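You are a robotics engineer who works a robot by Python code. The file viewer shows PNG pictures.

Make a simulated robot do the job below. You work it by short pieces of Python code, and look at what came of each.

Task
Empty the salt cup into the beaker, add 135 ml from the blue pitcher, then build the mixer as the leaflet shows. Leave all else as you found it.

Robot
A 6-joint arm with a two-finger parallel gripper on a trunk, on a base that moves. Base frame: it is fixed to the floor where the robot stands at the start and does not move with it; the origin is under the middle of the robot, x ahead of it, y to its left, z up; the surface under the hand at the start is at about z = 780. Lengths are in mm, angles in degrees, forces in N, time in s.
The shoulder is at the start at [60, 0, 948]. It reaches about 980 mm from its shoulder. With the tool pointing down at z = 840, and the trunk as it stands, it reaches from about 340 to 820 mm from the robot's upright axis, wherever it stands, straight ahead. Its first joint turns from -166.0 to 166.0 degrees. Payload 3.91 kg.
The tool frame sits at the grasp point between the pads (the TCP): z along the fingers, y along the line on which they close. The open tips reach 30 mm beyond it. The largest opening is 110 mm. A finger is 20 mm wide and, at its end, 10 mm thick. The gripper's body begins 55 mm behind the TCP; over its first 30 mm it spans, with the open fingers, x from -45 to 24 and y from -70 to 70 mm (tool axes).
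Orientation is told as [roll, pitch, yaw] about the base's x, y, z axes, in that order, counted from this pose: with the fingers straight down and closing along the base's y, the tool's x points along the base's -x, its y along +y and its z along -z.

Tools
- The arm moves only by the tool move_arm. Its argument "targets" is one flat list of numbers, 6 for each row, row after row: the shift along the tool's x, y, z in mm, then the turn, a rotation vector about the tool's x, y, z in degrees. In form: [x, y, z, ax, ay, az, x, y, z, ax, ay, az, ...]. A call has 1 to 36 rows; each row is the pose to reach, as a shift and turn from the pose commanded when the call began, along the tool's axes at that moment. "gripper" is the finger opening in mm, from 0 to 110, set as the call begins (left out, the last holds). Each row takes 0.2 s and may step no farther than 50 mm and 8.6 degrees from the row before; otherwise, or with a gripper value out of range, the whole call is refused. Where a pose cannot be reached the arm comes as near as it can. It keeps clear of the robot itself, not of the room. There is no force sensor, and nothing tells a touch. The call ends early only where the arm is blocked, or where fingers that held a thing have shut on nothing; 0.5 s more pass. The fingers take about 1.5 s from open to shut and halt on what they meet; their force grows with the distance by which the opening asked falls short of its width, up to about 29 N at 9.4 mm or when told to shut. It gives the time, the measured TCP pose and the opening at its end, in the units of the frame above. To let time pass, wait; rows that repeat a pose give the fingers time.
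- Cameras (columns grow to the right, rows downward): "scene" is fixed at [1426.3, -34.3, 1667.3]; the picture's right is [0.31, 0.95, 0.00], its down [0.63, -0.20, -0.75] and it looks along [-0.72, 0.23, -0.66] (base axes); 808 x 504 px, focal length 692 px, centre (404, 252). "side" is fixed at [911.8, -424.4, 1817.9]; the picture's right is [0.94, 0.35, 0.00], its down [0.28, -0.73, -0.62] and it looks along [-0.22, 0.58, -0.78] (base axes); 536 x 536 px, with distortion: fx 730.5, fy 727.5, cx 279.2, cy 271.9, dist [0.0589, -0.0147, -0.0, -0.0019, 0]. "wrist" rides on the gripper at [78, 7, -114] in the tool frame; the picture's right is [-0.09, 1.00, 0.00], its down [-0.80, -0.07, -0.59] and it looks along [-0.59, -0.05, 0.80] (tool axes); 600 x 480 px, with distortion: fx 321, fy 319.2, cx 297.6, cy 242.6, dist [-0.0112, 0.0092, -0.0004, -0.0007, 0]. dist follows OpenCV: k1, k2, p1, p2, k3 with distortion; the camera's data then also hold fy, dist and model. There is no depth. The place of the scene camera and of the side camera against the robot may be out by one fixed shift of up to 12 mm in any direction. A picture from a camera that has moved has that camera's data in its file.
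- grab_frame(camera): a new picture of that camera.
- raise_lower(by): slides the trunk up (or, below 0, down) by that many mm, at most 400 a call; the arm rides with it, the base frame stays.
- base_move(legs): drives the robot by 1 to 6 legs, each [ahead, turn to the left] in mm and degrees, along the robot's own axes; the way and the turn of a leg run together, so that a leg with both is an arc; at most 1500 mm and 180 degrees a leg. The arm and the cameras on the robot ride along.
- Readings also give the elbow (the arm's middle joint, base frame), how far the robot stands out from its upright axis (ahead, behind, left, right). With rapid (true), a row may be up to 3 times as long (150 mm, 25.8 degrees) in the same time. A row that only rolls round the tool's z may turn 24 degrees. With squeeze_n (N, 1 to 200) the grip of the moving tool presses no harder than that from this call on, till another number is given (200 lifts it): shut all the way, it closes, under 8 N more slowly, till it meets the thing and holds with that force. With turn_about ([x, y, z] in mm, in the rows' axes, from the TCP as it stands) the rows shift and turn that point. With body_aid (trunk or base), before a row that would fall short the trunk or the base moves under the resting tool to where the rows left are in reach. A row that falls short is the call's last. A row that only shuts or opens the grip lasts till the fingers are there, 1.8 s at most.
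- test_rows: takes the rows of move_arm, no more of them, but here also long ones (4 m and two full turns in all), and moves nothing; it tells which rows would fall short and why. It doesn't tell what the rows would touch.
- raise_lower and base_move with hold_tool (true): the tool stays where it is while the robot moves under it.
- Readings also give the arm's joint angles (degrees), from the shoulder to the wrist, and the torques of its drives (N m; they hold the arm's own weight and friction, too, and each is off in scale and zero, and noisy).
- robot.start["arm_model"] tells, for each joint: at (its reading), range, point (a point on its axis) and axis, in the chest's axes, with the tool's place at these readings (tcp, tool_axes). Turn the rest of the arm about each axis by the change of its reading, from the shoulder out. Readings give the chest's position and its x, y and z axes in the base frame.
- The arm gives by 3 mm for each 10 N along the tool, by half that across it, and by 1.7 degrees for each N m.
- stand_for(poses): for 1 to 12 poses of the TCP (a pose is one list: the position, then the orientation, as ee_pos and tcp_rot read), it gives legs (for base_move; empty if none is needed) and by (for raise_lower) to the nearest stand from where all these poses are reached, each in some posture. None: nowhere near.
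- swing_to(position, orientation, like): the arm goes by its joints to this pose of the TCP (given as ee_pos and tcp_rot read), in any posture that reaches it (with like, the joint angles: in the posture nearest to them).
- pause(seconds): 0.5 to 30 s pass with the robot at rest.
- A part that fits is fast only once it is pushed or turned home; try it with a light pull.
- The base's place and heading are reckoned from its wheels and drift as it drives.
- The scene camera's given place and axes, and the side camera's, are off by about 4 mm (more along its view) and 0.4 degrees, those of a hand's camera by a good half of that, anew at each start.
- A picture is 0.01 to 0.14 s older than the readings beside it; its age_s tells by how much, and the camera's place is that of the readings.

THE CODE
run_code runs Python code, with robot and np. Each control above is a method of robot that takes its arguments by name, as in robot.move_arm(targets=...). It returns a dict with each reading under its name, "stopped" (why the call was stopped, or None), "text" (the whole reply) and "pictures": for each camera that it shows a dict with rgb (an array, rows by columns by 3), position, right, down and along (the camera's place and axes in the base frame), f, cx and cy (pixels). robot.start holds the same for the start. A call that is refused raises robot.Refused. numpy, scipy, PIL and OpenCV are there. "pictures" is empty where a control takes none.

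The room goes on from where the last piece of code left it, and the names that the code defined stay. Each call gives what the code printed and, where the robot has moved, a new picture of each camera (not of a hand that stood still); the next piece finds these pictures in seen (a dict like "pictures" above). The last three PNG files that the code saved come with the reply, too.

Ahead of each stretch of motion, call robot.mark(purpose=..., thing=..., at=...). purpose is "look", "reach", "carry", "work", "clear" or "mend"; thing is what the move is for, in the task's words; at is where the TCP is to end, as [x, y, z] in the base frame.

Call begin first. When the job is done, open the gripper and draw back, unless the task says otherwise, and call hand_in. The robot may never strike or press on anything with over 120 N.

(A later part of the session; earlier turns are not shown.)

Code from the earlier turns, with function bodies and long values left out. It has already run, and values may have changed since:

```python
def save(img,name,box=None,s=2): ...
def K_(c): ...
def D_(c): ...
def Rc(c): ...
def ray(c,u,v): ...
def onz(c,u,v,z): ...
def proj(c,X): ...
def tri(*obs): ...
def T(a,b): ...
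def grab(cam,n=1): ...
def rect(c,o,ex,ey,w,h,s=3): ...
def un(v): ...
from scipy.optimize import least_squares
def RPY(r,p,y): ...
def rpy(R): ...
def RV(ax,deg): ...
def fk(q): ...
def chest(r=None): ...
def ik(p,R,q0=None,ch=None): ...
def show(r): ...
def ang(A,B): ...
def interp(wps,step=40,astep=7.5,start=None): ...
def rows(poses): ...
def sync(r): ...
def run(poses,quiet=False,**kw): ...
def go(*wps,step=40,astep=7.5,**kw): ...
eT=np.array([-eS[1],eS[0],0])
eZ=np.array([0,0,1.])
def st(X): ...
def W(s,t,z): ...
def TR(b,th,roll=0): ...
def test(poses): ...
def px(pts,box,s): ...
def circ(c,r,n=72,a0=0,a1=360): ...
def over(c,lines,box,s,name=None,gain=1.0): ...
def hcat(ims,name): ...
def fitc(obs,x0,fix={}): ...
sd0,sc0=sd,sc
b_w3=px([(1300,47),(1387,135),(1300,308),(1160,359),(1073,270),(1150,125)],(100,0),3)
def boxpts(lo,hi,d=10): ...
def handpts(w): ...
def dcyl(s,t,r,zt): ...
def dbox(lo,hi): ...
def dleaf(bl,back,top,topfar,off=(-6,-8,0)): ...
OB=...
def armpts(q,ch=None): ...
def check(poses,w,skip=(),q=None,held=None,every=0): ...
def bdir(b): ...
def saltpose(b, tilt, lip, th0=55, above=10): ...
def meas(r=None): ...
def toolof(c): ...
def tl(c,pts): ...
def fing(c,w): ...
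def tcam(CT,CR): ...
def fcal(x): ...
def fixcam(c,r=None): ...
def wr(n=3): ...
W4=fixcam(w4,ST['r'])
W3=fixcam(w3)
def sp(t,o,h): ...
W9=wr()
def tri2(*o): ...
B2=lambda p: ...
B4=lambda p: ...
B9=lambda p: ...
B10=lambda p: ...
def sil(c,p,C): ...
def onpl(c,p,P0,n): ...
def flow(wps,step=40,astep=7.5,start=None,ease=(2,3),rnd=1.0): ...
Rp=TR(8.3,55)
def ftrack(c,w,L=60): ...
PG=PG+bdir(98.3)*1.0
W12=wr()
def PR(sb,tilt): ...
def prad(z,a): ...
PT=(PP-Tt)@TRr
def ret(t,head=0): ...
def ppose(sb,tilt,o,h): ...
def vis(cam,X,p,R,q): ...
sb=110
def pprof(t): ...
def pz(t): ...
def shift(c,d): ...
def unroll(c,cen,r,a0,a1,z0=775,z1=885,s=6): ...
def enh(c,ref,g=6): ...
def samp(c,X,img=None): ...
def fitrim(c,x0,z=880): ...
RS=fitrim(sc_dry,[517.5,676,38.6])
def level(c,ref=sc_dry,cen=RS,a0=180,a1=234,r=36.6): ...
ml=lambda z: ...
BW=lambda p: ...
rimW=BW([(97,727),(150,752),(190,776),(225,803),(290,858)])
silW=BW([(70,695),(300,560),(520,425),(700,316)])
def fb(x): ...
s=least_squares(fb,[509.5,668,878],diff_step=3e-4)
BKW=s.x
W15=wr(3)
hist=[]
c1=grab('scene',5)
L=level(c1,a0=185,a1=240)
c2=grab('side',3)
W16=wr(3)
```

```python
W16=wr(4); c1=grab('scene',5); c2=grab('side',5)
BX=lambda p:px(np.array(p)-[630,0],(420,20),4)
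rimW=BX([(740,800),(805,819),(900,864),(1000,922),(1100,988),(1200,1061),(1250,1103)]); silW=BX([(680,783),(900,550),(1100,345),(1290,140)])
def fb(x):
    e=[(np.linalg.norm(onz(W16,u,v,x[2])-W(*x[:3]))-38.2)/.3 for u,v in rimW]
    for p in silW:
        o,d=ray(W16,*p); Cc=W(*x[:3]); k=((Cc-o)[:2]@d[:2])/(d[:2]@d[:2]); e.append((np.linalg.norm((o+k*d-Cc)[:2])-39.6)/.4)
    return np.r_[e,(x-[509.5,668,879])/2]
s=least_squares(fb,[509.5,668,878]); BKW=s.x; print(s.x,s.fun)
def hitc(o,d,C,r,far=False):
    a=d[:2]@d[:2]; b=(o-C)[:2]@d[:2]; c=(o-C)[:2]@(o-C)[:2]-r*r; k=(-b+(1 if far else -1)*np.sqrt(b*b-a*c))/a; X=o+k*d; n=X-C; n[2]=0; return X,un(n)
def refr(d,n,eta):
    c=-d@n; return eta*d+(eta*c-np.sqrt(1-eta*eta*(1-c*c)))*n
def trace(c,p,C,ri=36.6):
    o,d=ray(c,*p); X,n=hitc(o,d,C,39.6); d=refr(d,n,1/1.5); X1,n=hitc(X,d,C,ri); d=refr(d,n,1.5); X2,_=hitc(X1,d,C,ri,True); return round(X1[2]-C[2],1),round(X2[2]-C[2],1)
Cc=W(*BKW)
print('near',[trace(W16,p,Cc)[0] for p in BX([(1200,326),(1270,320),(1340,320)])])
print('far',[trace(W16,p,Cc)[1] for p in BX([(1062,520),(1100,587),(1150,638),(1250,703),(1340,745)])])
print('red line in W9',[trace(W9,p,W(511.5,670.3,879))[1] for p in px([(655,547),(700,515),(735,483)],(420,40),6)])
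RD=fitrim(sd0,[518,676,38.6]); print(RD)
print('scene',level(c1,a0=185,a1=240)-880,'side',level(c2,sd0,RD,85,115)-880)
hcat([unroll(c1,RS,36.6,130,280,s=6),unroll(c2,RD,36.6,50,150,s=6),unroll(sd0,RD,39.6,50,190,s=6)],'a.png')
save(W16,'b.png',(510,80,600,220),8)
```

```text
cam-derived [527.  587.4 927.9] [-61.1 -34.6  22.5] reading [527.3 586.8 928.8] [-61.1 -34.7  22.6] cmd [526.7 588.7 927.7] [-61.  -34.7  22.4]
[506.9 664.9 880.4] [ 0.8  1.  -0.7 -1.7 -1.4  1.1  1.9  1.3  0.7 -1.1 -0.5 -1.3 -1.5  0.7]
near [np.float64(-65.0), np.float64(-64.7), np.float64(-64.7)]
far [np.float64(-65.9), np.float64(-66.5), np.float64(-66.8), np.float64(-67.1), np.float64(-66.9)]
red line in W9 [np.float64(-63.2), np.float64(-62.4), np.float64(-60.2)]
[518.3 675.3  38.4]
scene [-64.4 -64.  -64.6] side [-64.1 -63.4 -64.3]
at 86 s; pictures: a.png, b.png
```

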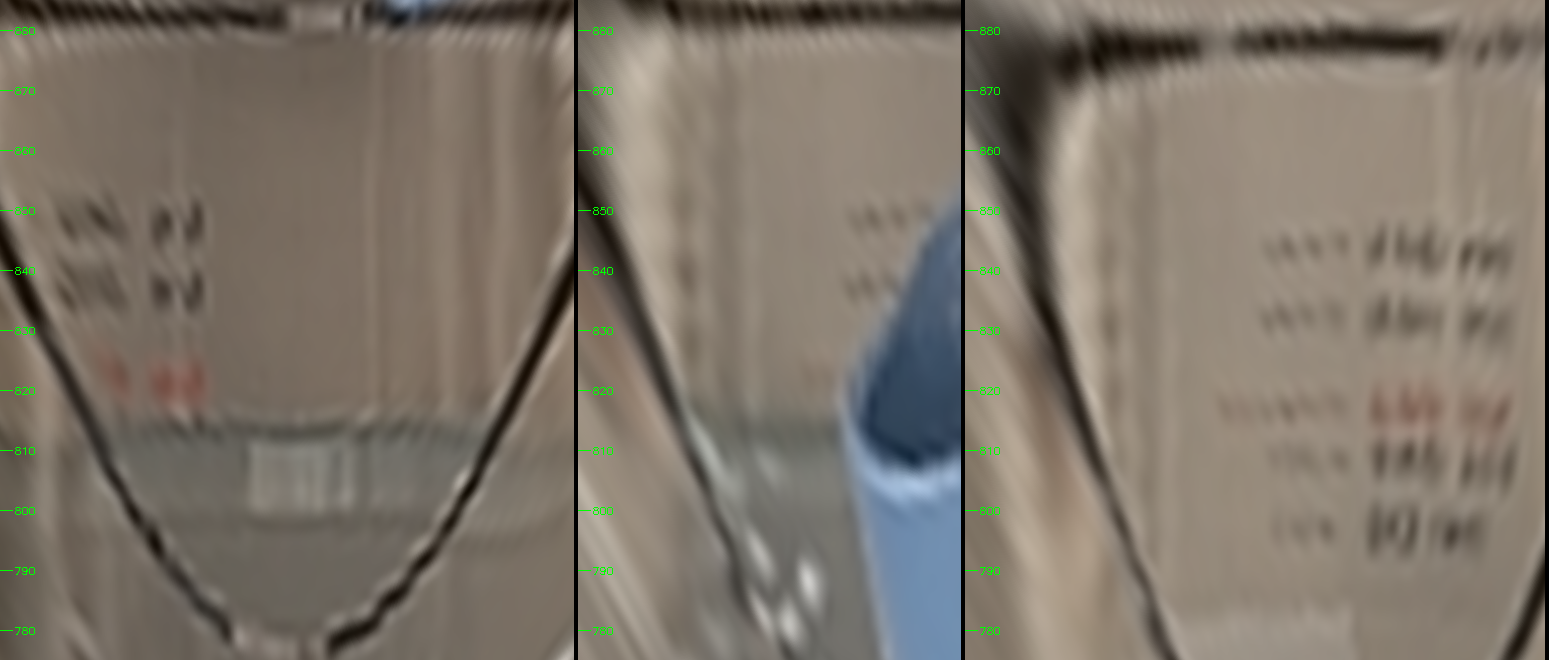

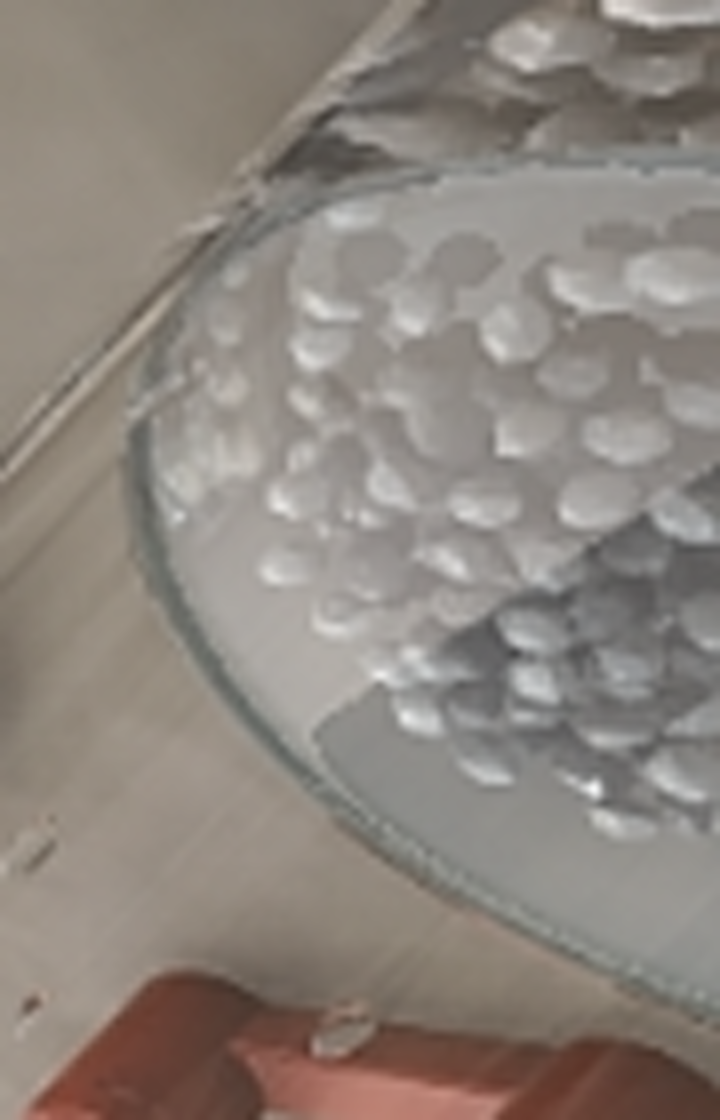

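```python
B9b=lambda p:px(p,(420,40),6)
rim9=B9b([(200,1013),(270,1044),(480,1037),(700,985),(800,946),(893,875),(800,846),(750,846),(450,896),(285,943)])
def fb9(x,c=W9,rim=rim9):
    pp=proj(c,circ(W(*x[:3]),38.2,3000)); t=np.gradient(pp,axis=0); t/=np.linalg.norm(t,axis=1)[:,None]; e=[]
    for p in rim:
        i=np.argmin(np.linalg.norm(pp-p,axis=1)); d=p-pp[i]; e.append((t[i,0]*d[1]-t[i,1]*d[0])/.5)
    return np.r_[e,(x-[509.5,668,879])/3]
s=least_squares(fb9,[510,669,879]); print(s.x,s.fun); B9c=s.x
hcat([unroll(W9,B9c,39.7,130,230,770,885,7),unroll(W9,B9c,39.7,60,130,770,885,7),unroll(W4,[509.5,668.5],39.7,130,230,770,885,7)],'a.png')
hcat([over(W9,[circ(W(*B9c),38.2),circ(W(*B9c)-eZ*63.7,39.7),circ(W(*B9c)-eZ*95.7,36.6),circ(W(*B9c)-eZ*100,39.6)],(420,40,600,230),4),over(W4,[circ(W(509.5,668.5,880),39.6),circ(W(509.5,668.5,880-63.7),39.7),circ(W(509.5,668.5,880-95.7),36.6),circ(W(509.5,668.5,780),39.6)],(430,100,580,260),5)],'b.png')
```

```text
[507.2 665.1 879.6] [ 0.2 -0.2  1.5  0.5 -0.6  0.3  0.2  0.2 -0.9  1.5 -0.8 -1.   0.2]
at 86 s; pictures: a.png, b.png
```

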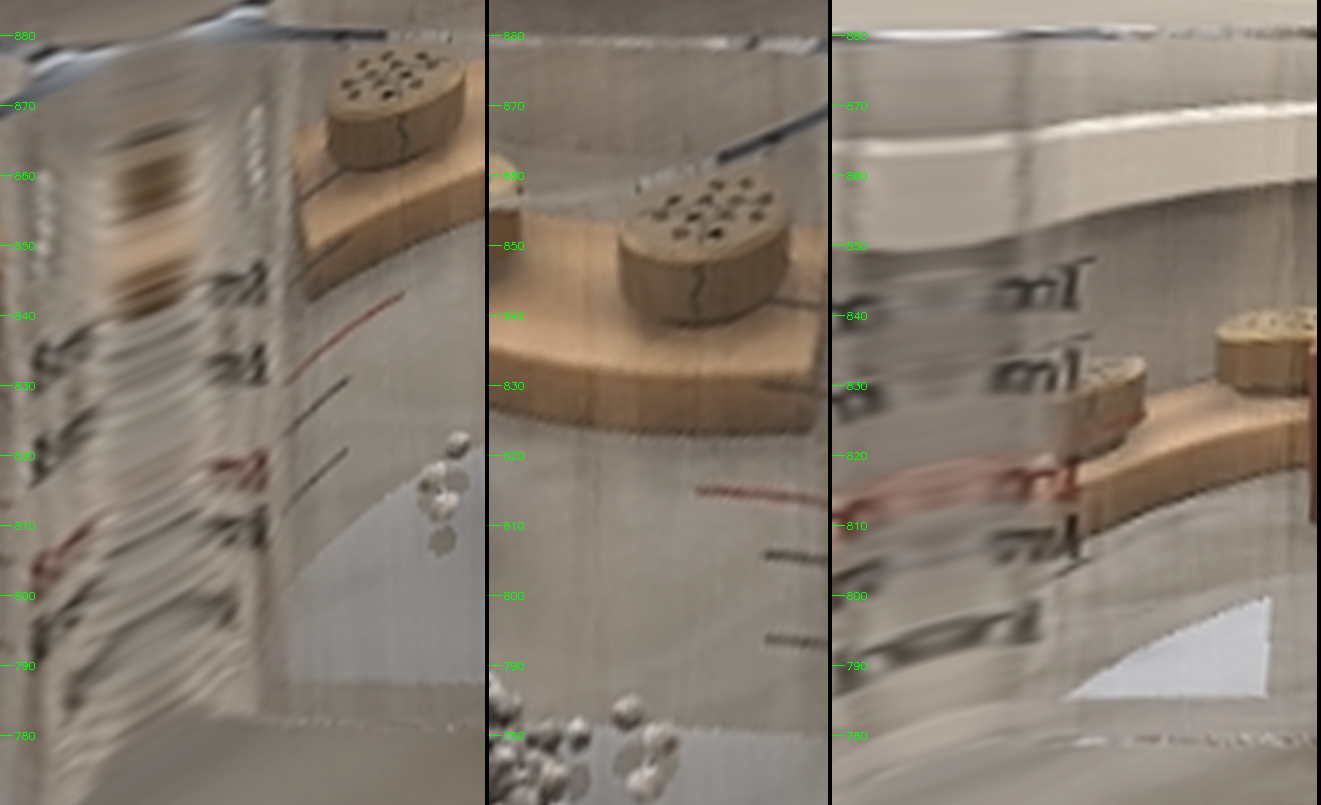

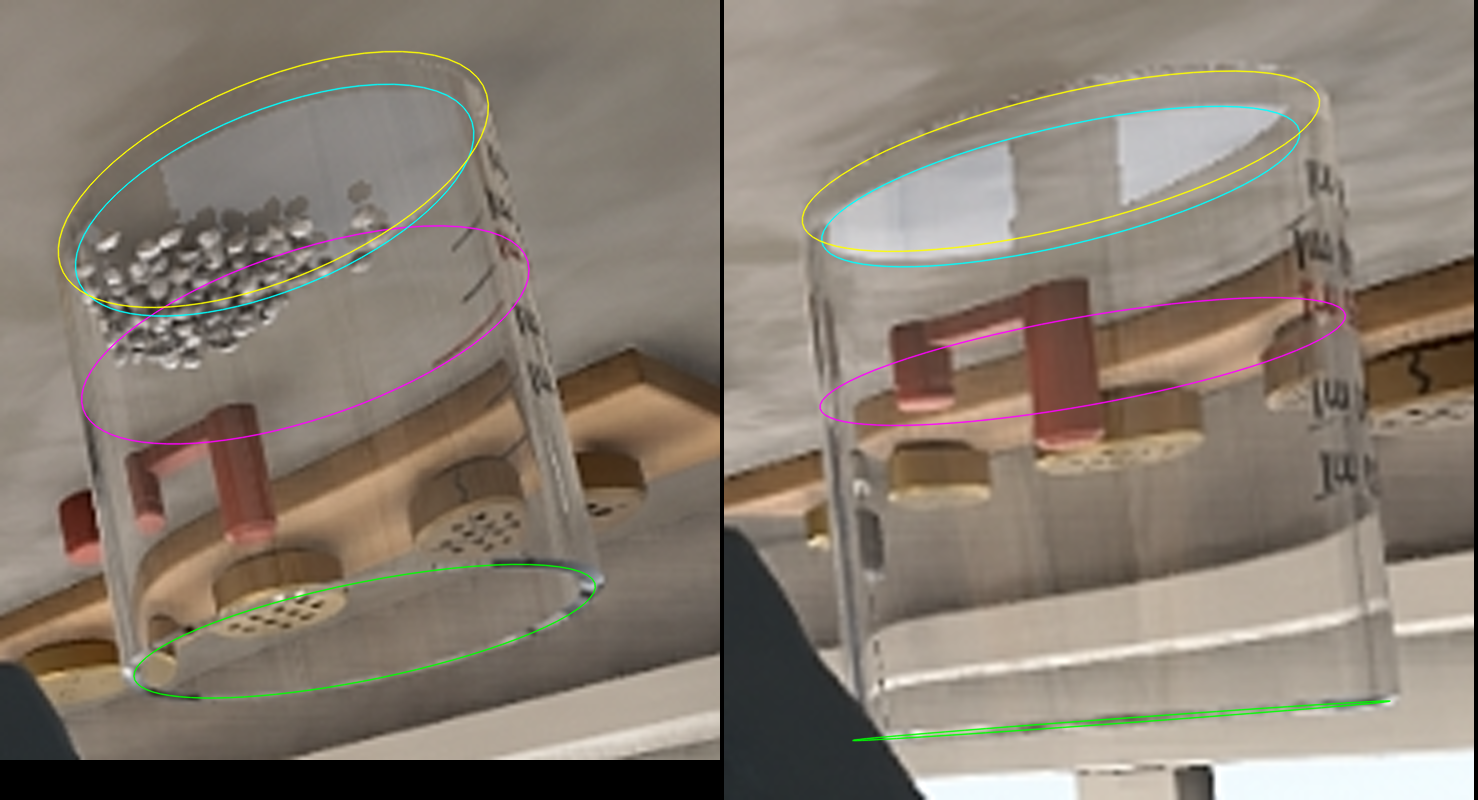

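```python
ml=lambda z:135+(z-820.0)*4.2
r=run([pz(t) for t in (49,54,59,62.5,64.5,66,67,67.6)]); hist=[]
for i in range(17):
    c1=grab('scene',1); L=level(c1,a0=185,a1=240); hist.append(L[0])
    if len(hist)>=5 and np.mean(hist[-5:])>822.6: break
print(np.array(hist))
r=run([pz(t) for t in (66,63,60,58.5)])
c1=grab('scene',3); c1=grab('scene',4); L=level(c1,a0=185,a1=240); print(L,ml(L[0])); c2=grab('side',3); print(level(c2,sd0,RD,85,110))
hcat([over(c1,[],(350,345,435,455),8),unroll(c1,RS,36.6,130,280,s=6)],'b.png')
```

```text
t 88.3 pos [788.1, 70.5, 937.9] rot [-76.7, -18.2, 29.5] w 75.3 stop None 
 q [-45.1, 43.8, 0.0, 89.5, -45.7, 111.6, 76.4] tq [-1.65, -22.61, 0.84, -6.86, -1.04, 1.85, 0.19]
[819.8 819.5 819.7 823.2 823.2 821.3 821.8 822.9 823.6 822.9 823.3]
t 92.0 pos [787.0, 67.3, 929.9] rot [-70.4, -25.2, 27.2] w 75.3 stop None 
 q [-45.4, 41.7, 0.0, 91.8, -44.4, 106.2, 84.3] tq [-1.86, -22.19, 0.38, -6.62, -0.99, 1.73, 0.2]
[821.1 821.6 820.5] 139.44760025196067
[821.3 821.4 820.8]
at 92 s; pictures: scene, wrist, side, b.png
```

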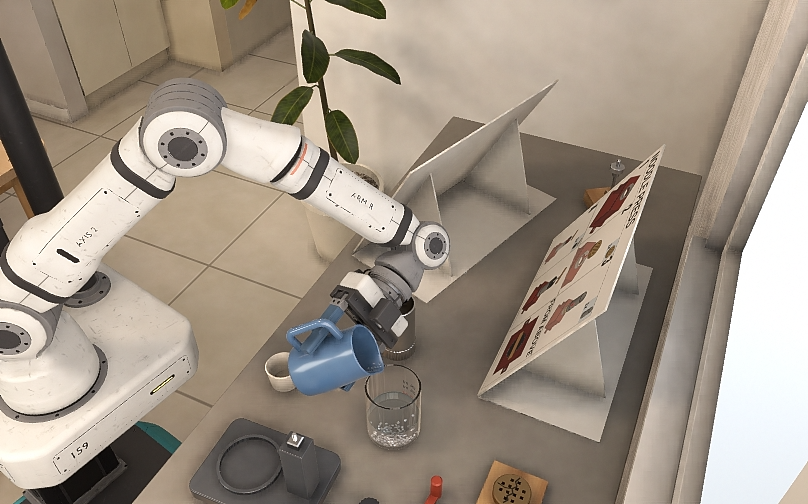

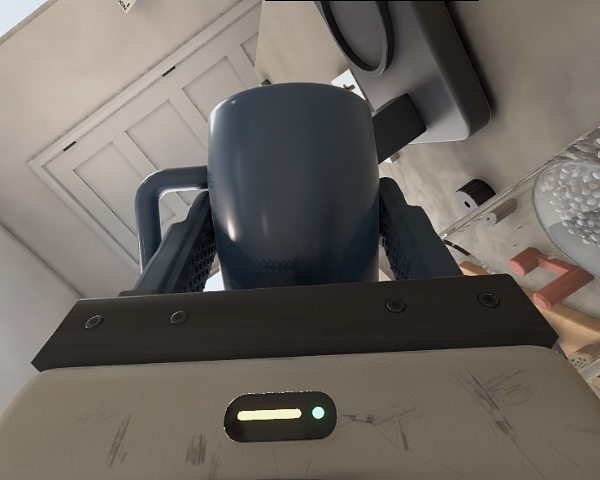

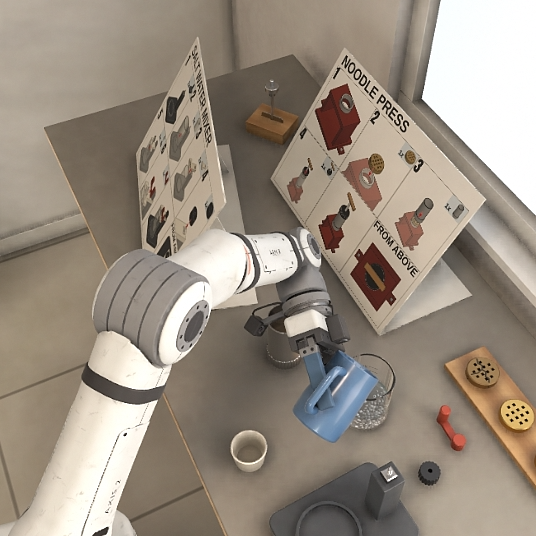

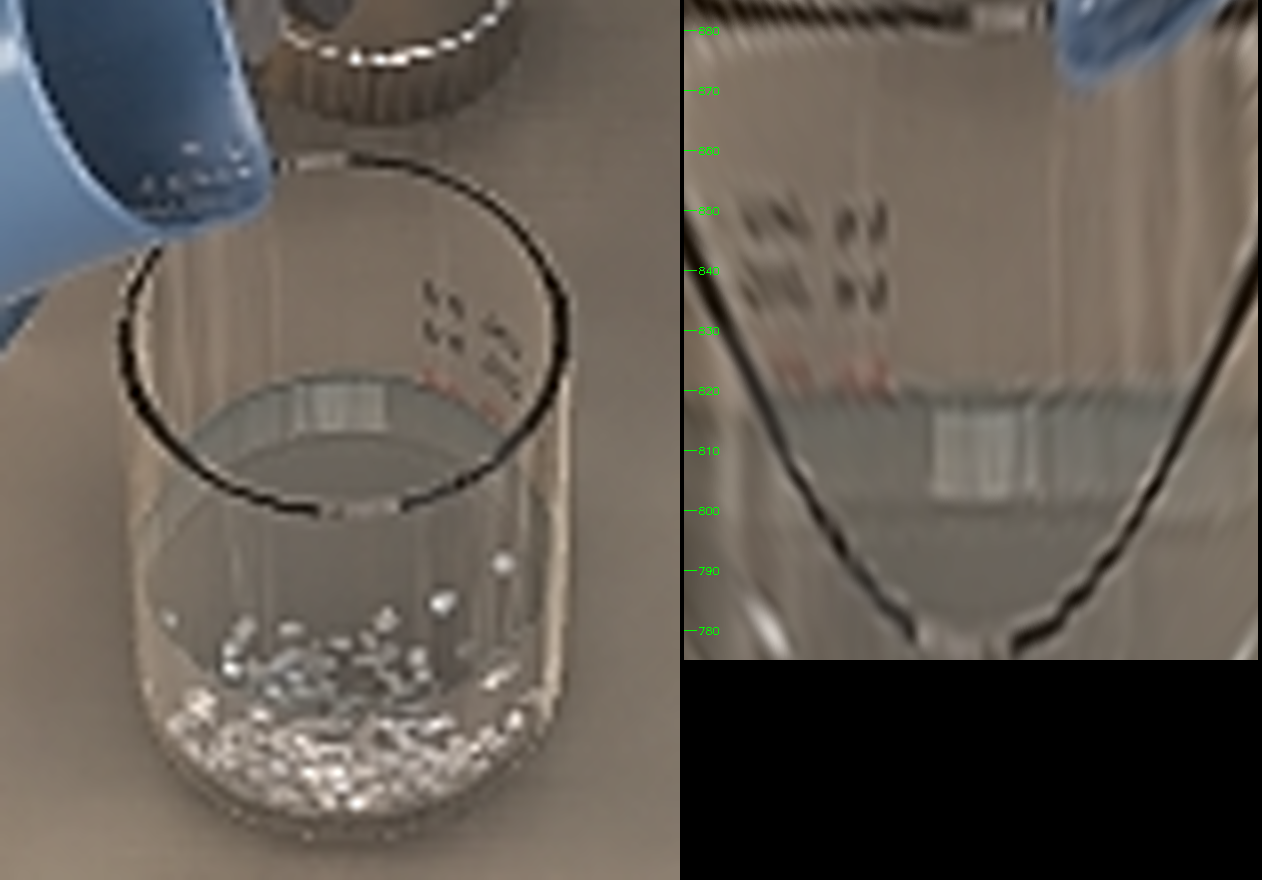

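```python
robot.mark(purpose='carry',thing='blue pitcher',at=list(PG))
back=[(*pz(42),20,6),(*pz(25),25,6),(*ppose(sb,10,-26,145),32,6),(W(600,640,1005),TR(18,55),38),(W(790,715,1005),TR(11,55),38),(W(875,750,960),Rp,38),(PG+eZ*20,Rp,30),(PG+eZ*0,Rp,7)]
ps=flow(back,ease=(2,2)); check(ps,75,held=PT)
r=run(ps); W17=wr()
hcat([over(W12,[],(110,60,440,310),2),over(W17,[],(110,60,440,310),2)],'a.png')
c1=grab('scene',4); c2=grab('side',4); print(level(c1,a0=185,a1=240))
hcat([over(c1,[],(350,345,435,455),8),over(c2,[],(330,345,410,440),8)],'b.png')
```

```text
n 28 ikerr 0.0 qmin [-47.2  21.3   0.   89.8 -72.5  56.5  85.5] qmax [ -5.6  46.1   0.  104.4 -44.1 105.9 127. ] maxstep [4.2 3.  0.  2.4 2.7 3.4 5. ]
{('tube', 'body'): (26.4, 0), ('beaker', 'body'): (18.2, 0), ('beaker', 'fing'): (11.5, 2), ('beaker', 'held'): (24.8, 3), ('post', 'held'): (23.5, 11), ('table', 'held'): (0.7, 27), ('plunger', 'body'): (30.5, 27), ('table', 'body'): (31.1, 27), ('table', 'fing'): (30.7, 27)}
t 98.5 pos [1167.7, -62.5, 835.5] rot [-0.1, -54.9, -34.7] w 75.3 stop None 
 q [-5.3, 45.9, 0.0, 91.2, -72.8, 56.1, 127.2] tq [-0.65, -24.02, 0.72, -7.94, -1.16, 1.13, 0.16]
 cam-derived [891.1 753.8 834.3] [  0.  -54.8 -34.9] reading [892.2 755.9 835.5] [ -0.1 -54.9 -34.7] cmd [891.  756.4 836.1] [  0. -55. -35.]
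[821.2 821.5 820.6]
at 98 s; pictures: scene, wrist, side, a.png, b.png
```

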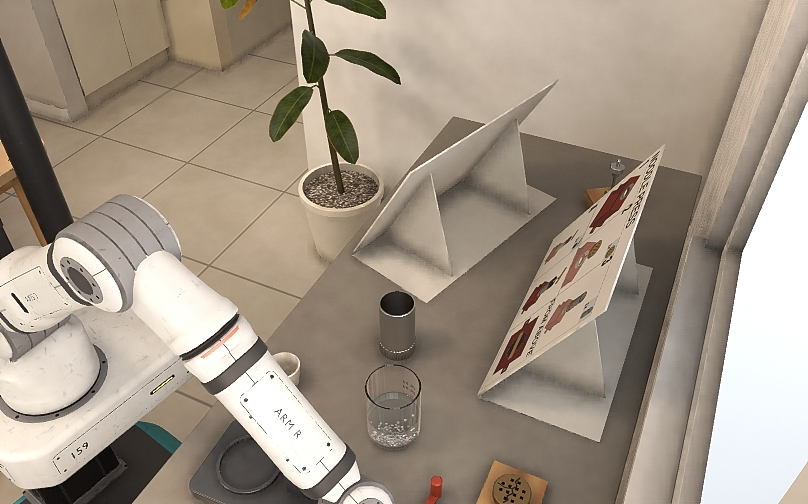

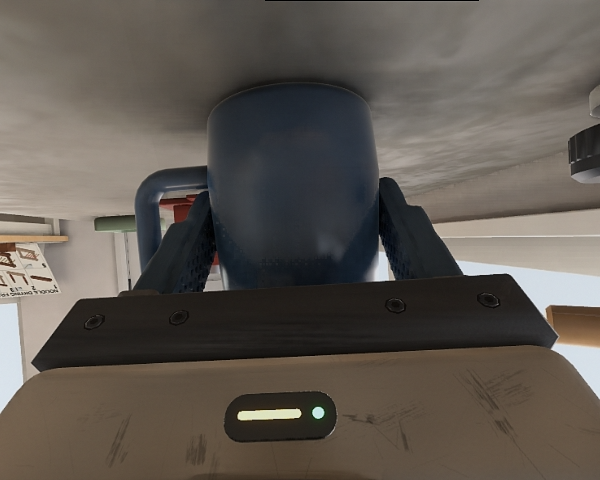

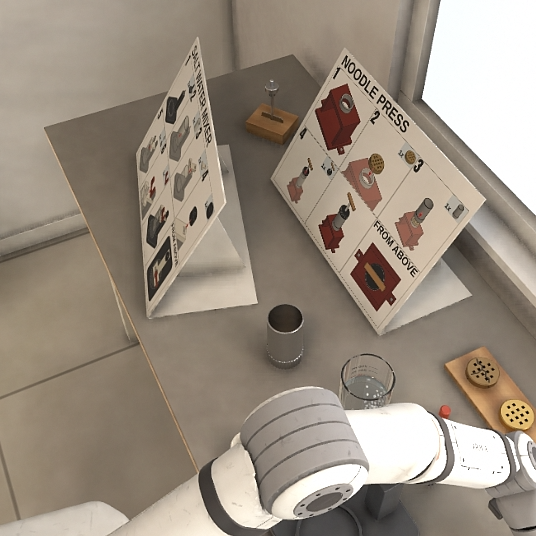

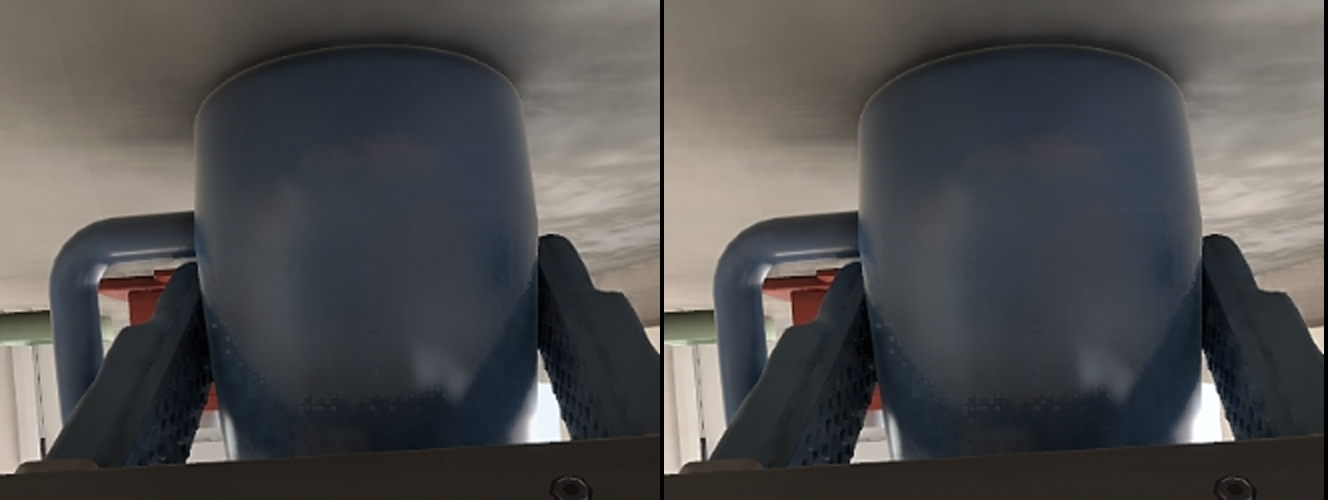

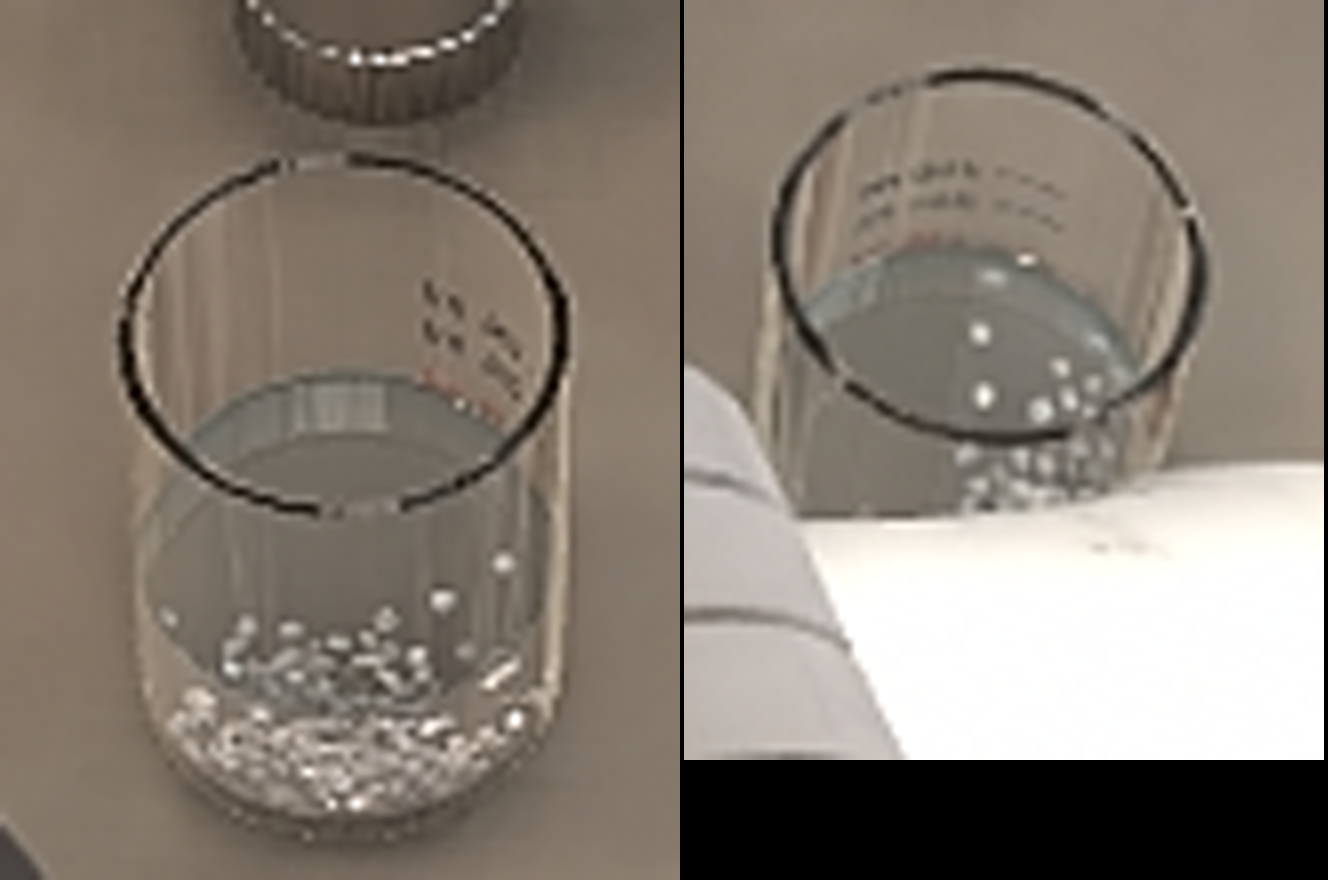

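```python
OB['pitcher']=dcyl(903,757,40,885)
BK=np.array([509.,667,879]); Rb=TR(90,35); BG=W(*BK[:2],853)-Rb[:,2]*10
ps1=flow([(PG-Rp[:,2]*62,Rp,18)],ease=(2,0))
ps2=flow([(W(790,725,975),TR(20,42),40),(W(660,640,1005),TR(55,35),40),(W(545,585,975),TR(85,40),40),(W(509,590,905),TR(90,45),30)],start=ps1[-1],ease=(0,2)); check(ps1+ps2,92)
robot.mark(purpose='clear',thing='blue pitcher',at=list(ps1[-1][0]))
r=run([(PG,Rp)],gripper=90)
r=run(ps1)
W18=wr(1); save(W18,'a.png',(110,30,440,310),2)
```

```text
n 21 ikerr 0.0 qmin [ -38.5    0.8    0.    90.8 -110.5   18.8   73.5] qmax [ -5.9  45.8   0.  136.  -42.6  60.5 131.9] maxstep [ 3.1  6.   0.   4.7 22.   4.3 22.3]
{('table', 'body'): (33.5, 0), ('table', 'fing'): (33.1, 0), ('plunger', 'body'): (31.4, 0), ('pitcher', 'body'): (8.2, 0), ('pitcher', 'fing'): (4.8, 0), ('post', 'fing'): (31.6, 15), ('beaker', 'fing'): (28.6, 20)}
t 99.2 pos [1168.1, -63.0, 835.3] rot [-0.1, -54.8, -34.9] w 89.4 stop None 
 q [-5.3, 46.0, 0.0, 91.1, -72.8, 56.1, 127.2] tq [-1.35, -22.28, 0.3, -7.09, -0.83, 0.71, 0.26]
t 100.8 pos [1125.9, -32.5, 871.1] rot [-0.2, -55.0, -34.7] w 89.4 stop None 
 q [-10.2, 41.5, 0.0, 93.0, -68.5, 60.2, 125.6] tq [-1.45, -21.31, 0.37, -6.59, -0.71, 0.72, 0.2]
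 cam-derived [839.9 746.6 871.1] [ -0.1 -54.8 -34.8] reading [841.2 749.1 871.1] [ -0.2 -55.  -34.7] cmd [840.7 749.1 871.7] [ -0. -55. -35.]
at 101 s; pictures: scene, wrist, side, a.png
```

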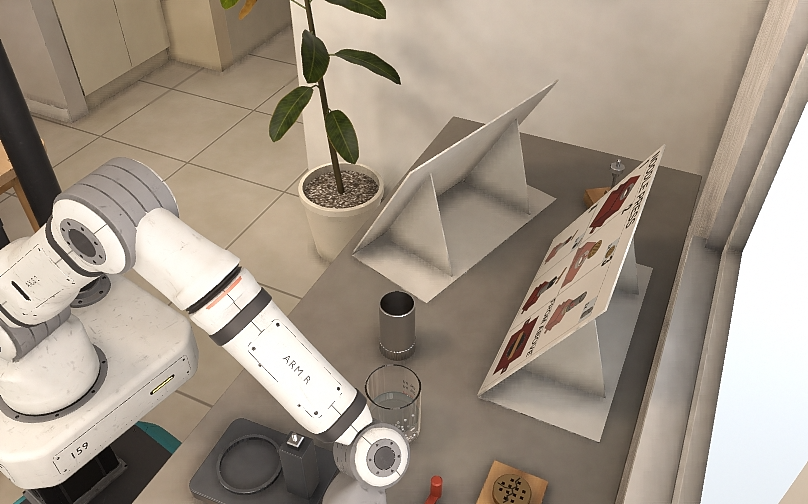

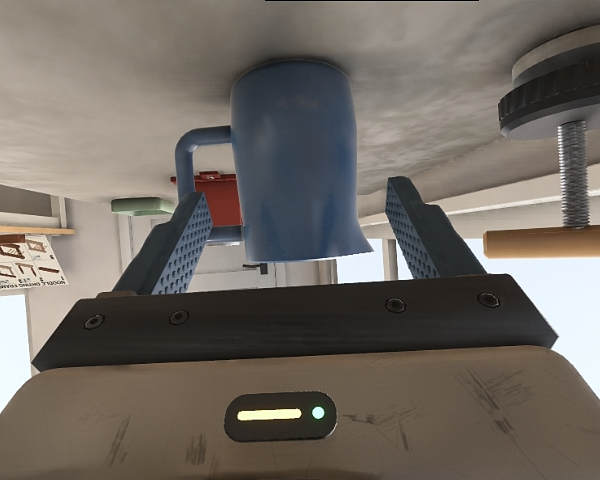

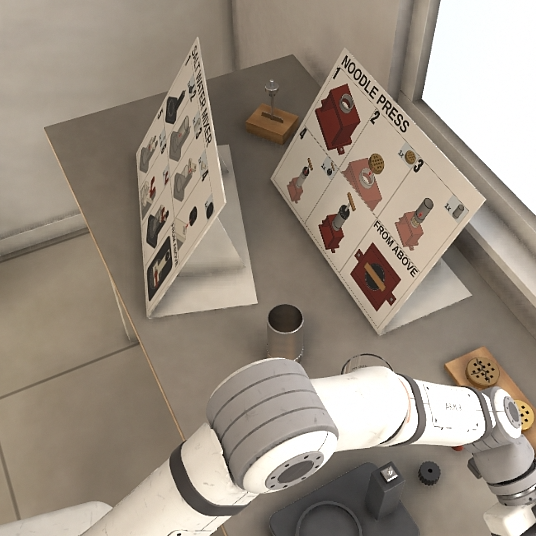

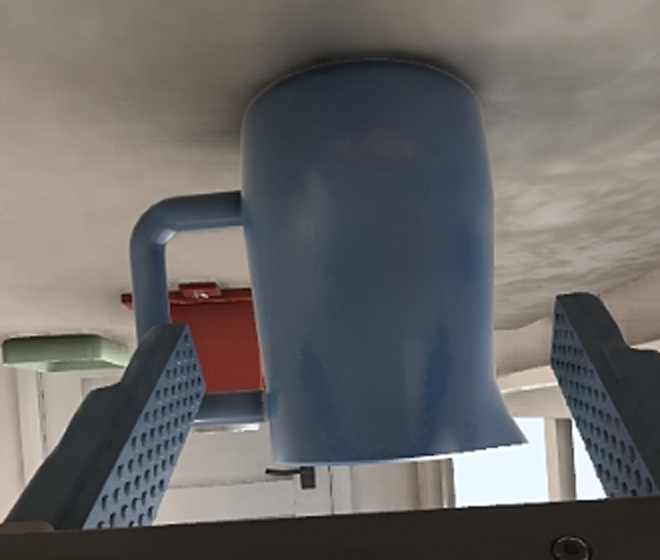

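```python
Rb=TR(105,15); BG=W(*BK[:2],853)-Rb[:,2]*10
pre=W(*BK[:2],905)-bdir(105)*70
ps2=flow([(W(800,725,975),TR(20,40),42),(W(670,645,1010),TR(60,28),42),(W(560,600,975),TR(95,28),42),(pre,TR(105,30),30)],astep=8,ease=(1,2)); check(ps2+interp([(BG,Rb,15)],start=ps2[-1]),106)
robot.mark(purpose='reach',thing='beaker',at=list(BG))
r=run(ps2,gripper=104)
W19=wr(); over(W19,[circ(W(*BK),38.3)],(190,30,410,300),4,'a.png');
```

```text
n 23 ikerr 0.0 qmin [-28.6   3.2   0.   93.8 -66.2  11.6   2.7] qmax [-10.4  39.    0.  128.7  -1.   58.8 122.2] maxstep [ 2.   6.3  0.   3.9  7.3  5.7 10.4]
{('pitcher', 'fing'): (25.6, 0), ('post', 'fing'): (23.7, 12), ('beaker', 'fing'): (10.8, 22), ('beaker', 'body'): (30.6, 22)}
t 104.6 pos [793.0, 72.7, 904.2] rot [-0.3, -29.8, 61.8] w 103.4 stop None 
 q [-28.6, 9.7, 0.0, 129.1, -7.6, 11.5, 9.5] tq [-1.39, -10.95, 0.85, -6.03, -0.08, -0.65, 0.25]
 cam-derived [525.9 596.6 903.2] [ -0.1 -29.7  61.7] reading [526.9 597.1 904.2] [ -0.3 -29.8  61.8] cmd [527.1 599.4 905. ] [ -0.  -30.   61.7]
at 105 s; pictures: scene, wrist, side, a.png
```

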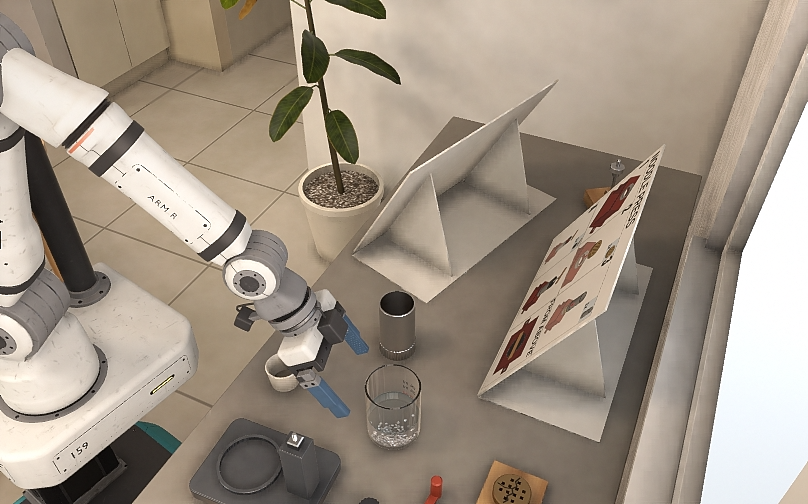

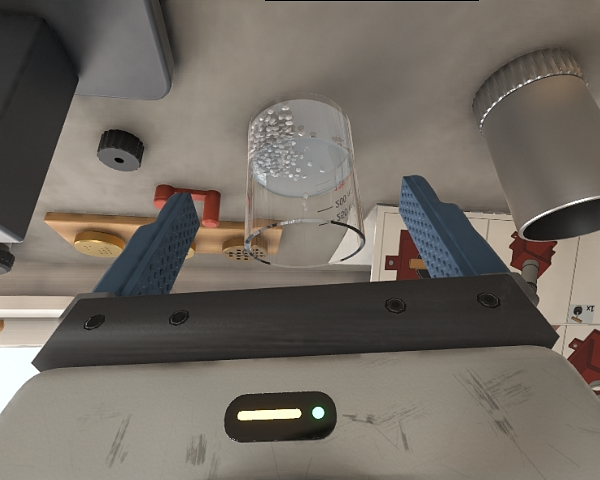

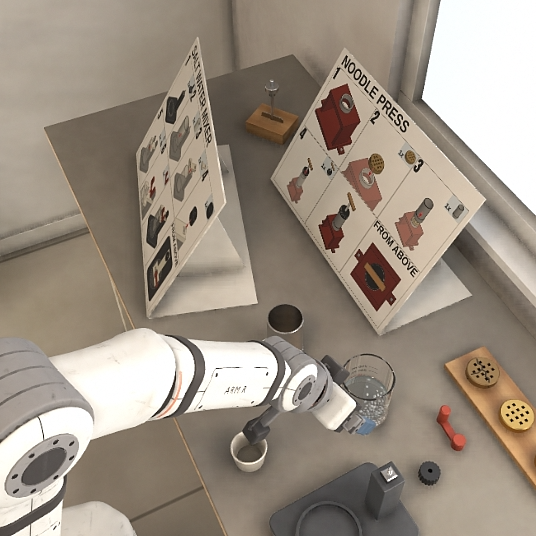

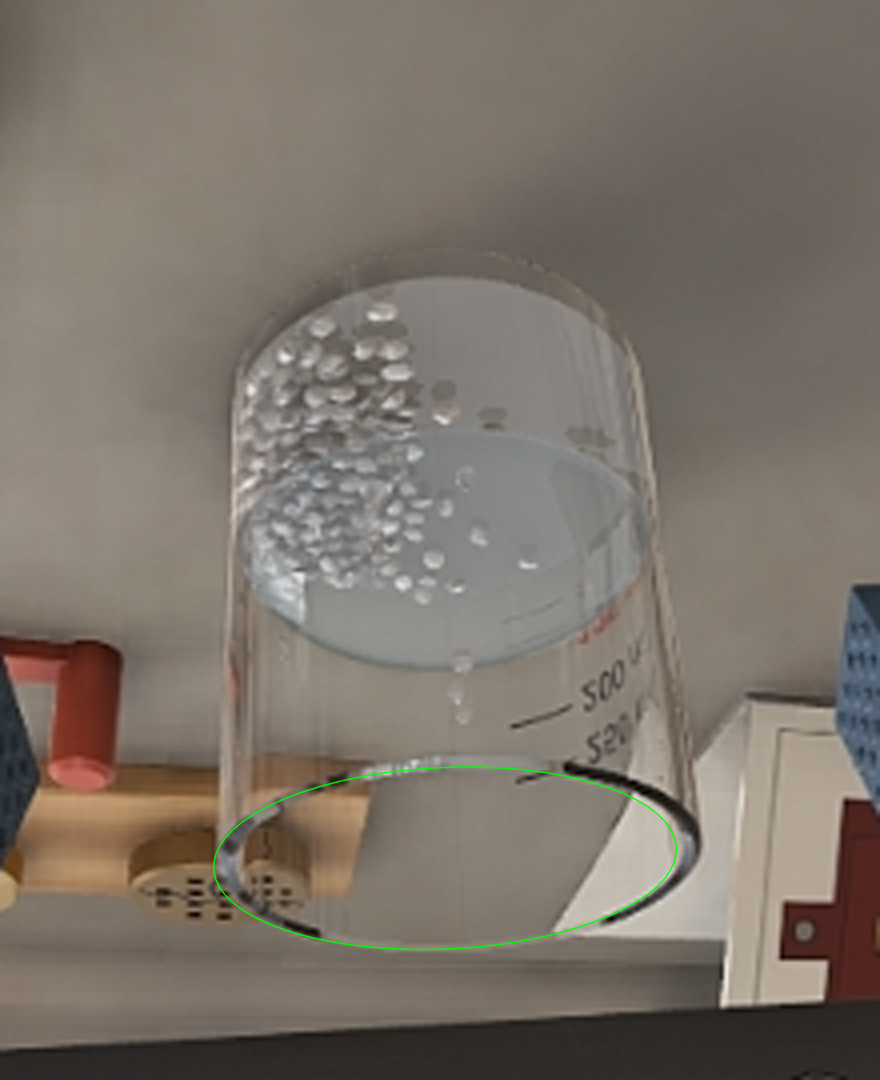

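```python
def cres(c,pts,cen,r):
    pp=proj(c,circ(cen,r,1500)); t=np.gradient(pp,axis=0); t/=np.linalg.norm(t,axis=1)[:,None]; e=[]
    for p in pts:
        i=np.argmin(np.linalg.norm(pp-p,axis=1)); d=p-pp[i]; e.append(t[i,0]*d[1]-t[i,1]*d[0])
    return np.array(e)
B19=lambda p:px(p,(190,30),4)
rim19=B19([(230,860),(270,808),(335,778),(460,762),(570,768),(650,798),(690,850),(660,893),(605,920),(318,933),(260,905)])
s=least_squares(lambda x:np.r_[cres(W19,rim19,W(*x[:3]),x[3]),cres(W9,rim9,W(*x[:3]),x[3]),cres(W3,b_w3,W(*x[:3]),x[3]),cres(W16,rimW,W(*x[:3]),x[3])*.5],[508,666,879,38.3]); print(s.x,s.fun)
s=least_squares(lambda x:np.r_[cres(W19,rim19,W(*x[:3]),38.3)*2,(x-[507,665.5,879.5])/2],[508,666,879]); print(s.x,s.fun); b19=s.x
hcat([unroll(W19,b19,36.6,60,160,775,860,8),unroll(W19,b19,36.6,240,330,775,860,8)],'a.png')
hcat([over(W3,[],(215,55,315,155),7,gain=1.5),over(W9,[],(200,125,310,195),7,gain=1.2)],'b.png')
```

```text
[507.3 664.9 879.7  38.1] [-0.9  0.7  1.6  0.9  1.1 -0.1  0.1 -0.  -0.3 -0.6 -1.7  0.  -0.1  0.8  0.3 -0.2  0.6  0.2  0.2 -0.4  0.8  0.5 -0.4  1.7 -0.2  0.6 -1.4 -0.6 -0.7 -1.  -1.2
 -1.2 -0.7 -0.5]
[506.6 666.4 878.4] [-0.8  0.5  1.8  0.   0.3 -2.  -0.2  0.9  0.7  0.6 -1.3 -0.2  0.4 -0.5]
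at 105 s; pictures: a.png, b.png
```

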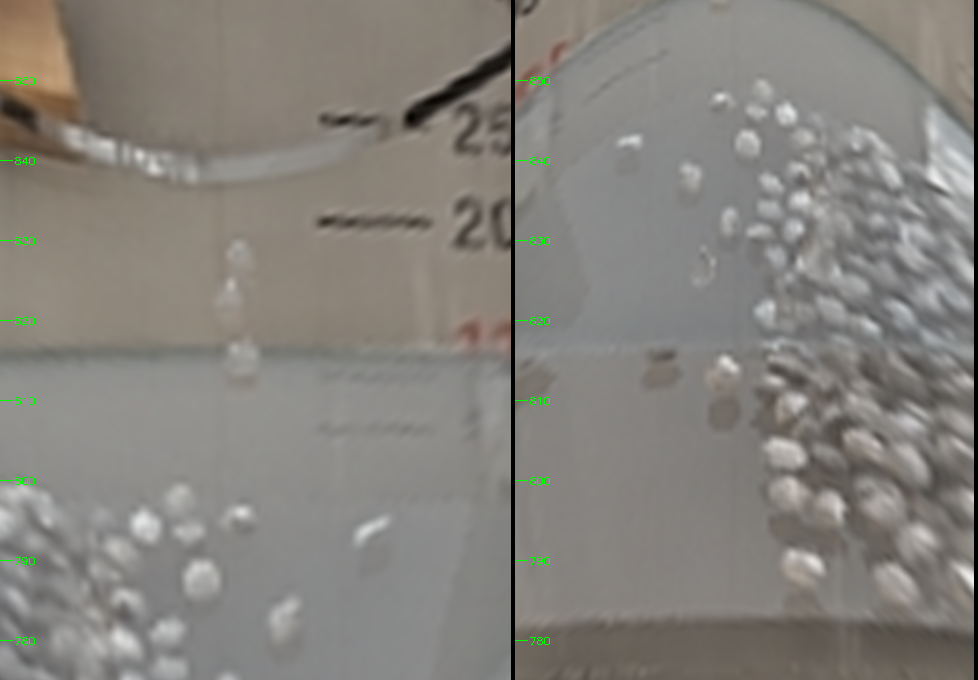

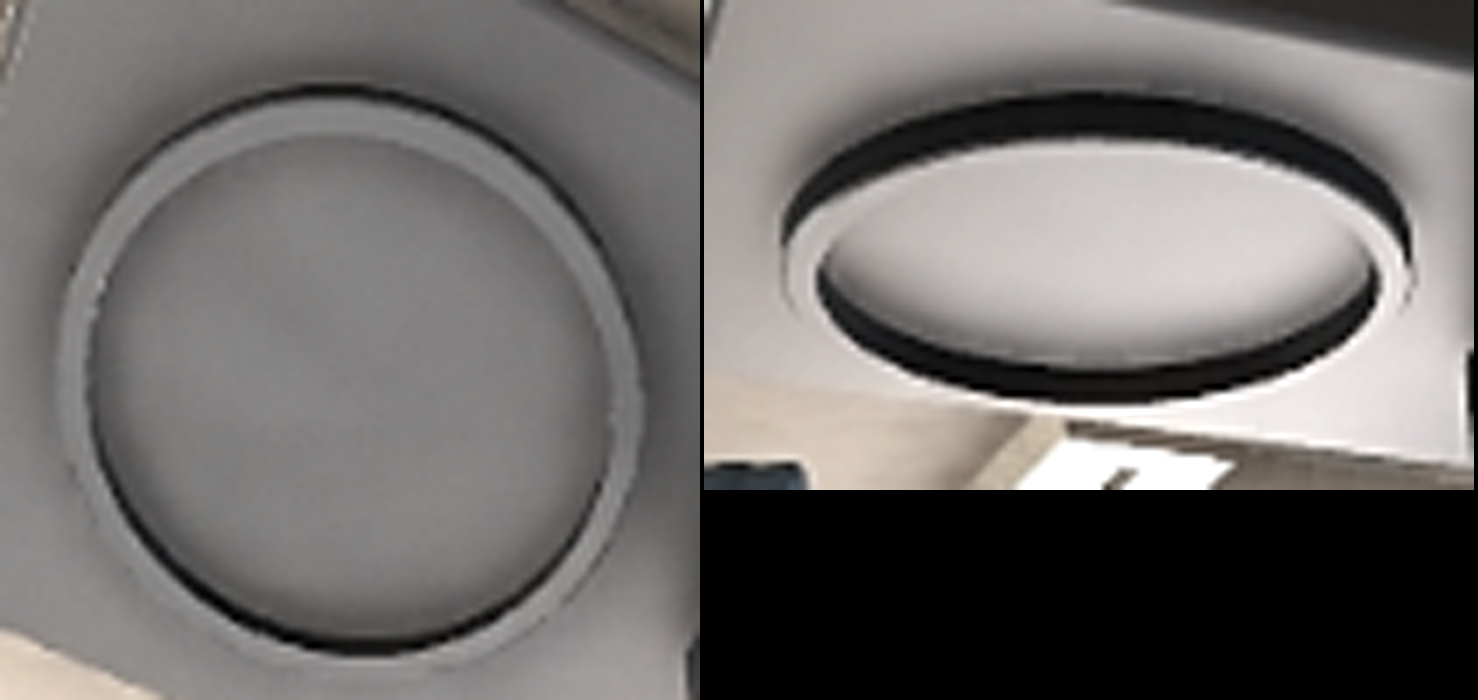

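```python
ri3=px([(335,135),(200,180),(110,285),(92,400),(150,555),(250,635),(370,657),(500,610),(595,500),(612,390),(560,240),(450,155)],(215,55),7)
ri9=px(np.array([(817,275),(880,352),(980,392),(1100,405),(1230,390),(1330,348),(1379,285)])-[704,0],(200,125),7)
ro9=px(np.array([(850,192),(950,155),(1100,139),(1250,158),(1350,197)])-[704,0],(200,125),7)
rb9=px(np.array([(950,112),(1100,92),(1250,112)])-[704,0],(200,125),7)
s=least_squares(lambda x:np.r_[cres(W3,ri3,W(*x[:3]),x[3]),cres(W9,ri9,W(*x[:3]),x[3]),cres(W9,ro9,W(*x[:3]),x[4]),cres(W9,rb9,W(x[0],x[1],x[5]),x[4])],[663,528,806,42,47,800]); print(s.x,s.fun); RING=s.x
BK=np.array([506.8,666,879]); BG=W(*BK[:2],853)-Rb[:,2]*10+eT*1.0
r=run(flow([(BG-Rb[:,2]*22-bdir(105)*12,Rb,25),(BG,Rb,14)],ease=(1,2)))
r=run([(BG,Rb)],gripper=0,squeeze_n=22)
W20=wr(); over(W20,[circ(W(*BK),38.3),circ(W(*BK[:2],781),39.5)],(150,30,450,310),4,'a.png');
```

```text
[663.5 519.5 808.3  40.7  45.2 801.8] [-0.  -1.  -0.8 -0.7  0.4  0.8  0.3 -0.9 -0.2  0.1  1.1  0.9  0.8 -0.2  0.4  0.4  0.1 -0.5 -0.6  0.4  0.2  0.1 -0.2 -0.4 -0.2  0.2 -0. ]
t 106.4 pos [823.3, 134.6, 860.9] rot [-0.3, -15.2, 61.8] w 103.4 stop None 
 q [-28.3, 25.1, 0.0, 109.8, -1.6, 29.9, 3.5] tq [-1.62, -18.1, 0.67, -5.99, -0.23, -0.37, 0.24]
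t 107.7 pos [823.8, 134.8, 860.9] rot [0.1, -15.2, 61.5] w 79.6 stop None 
 q [-28.2, 25.2, 0.0, 109.7, -1.0, 30.0, 2.9] tq [-2.04, -16.14, 0.52, -6.96, -0.02, -0.03, 0.2]
 cam-derived [506.  661.1 862. ] [  0.1 -15.1  61.7] reading [506.7 663.4 860.9] [  0.1 -15.2  61.5] cmd [507.5 664.5 862.7] [  0.  -15.   61.7]
at 108 s; pictures: scene, wrist, side, a.png
```

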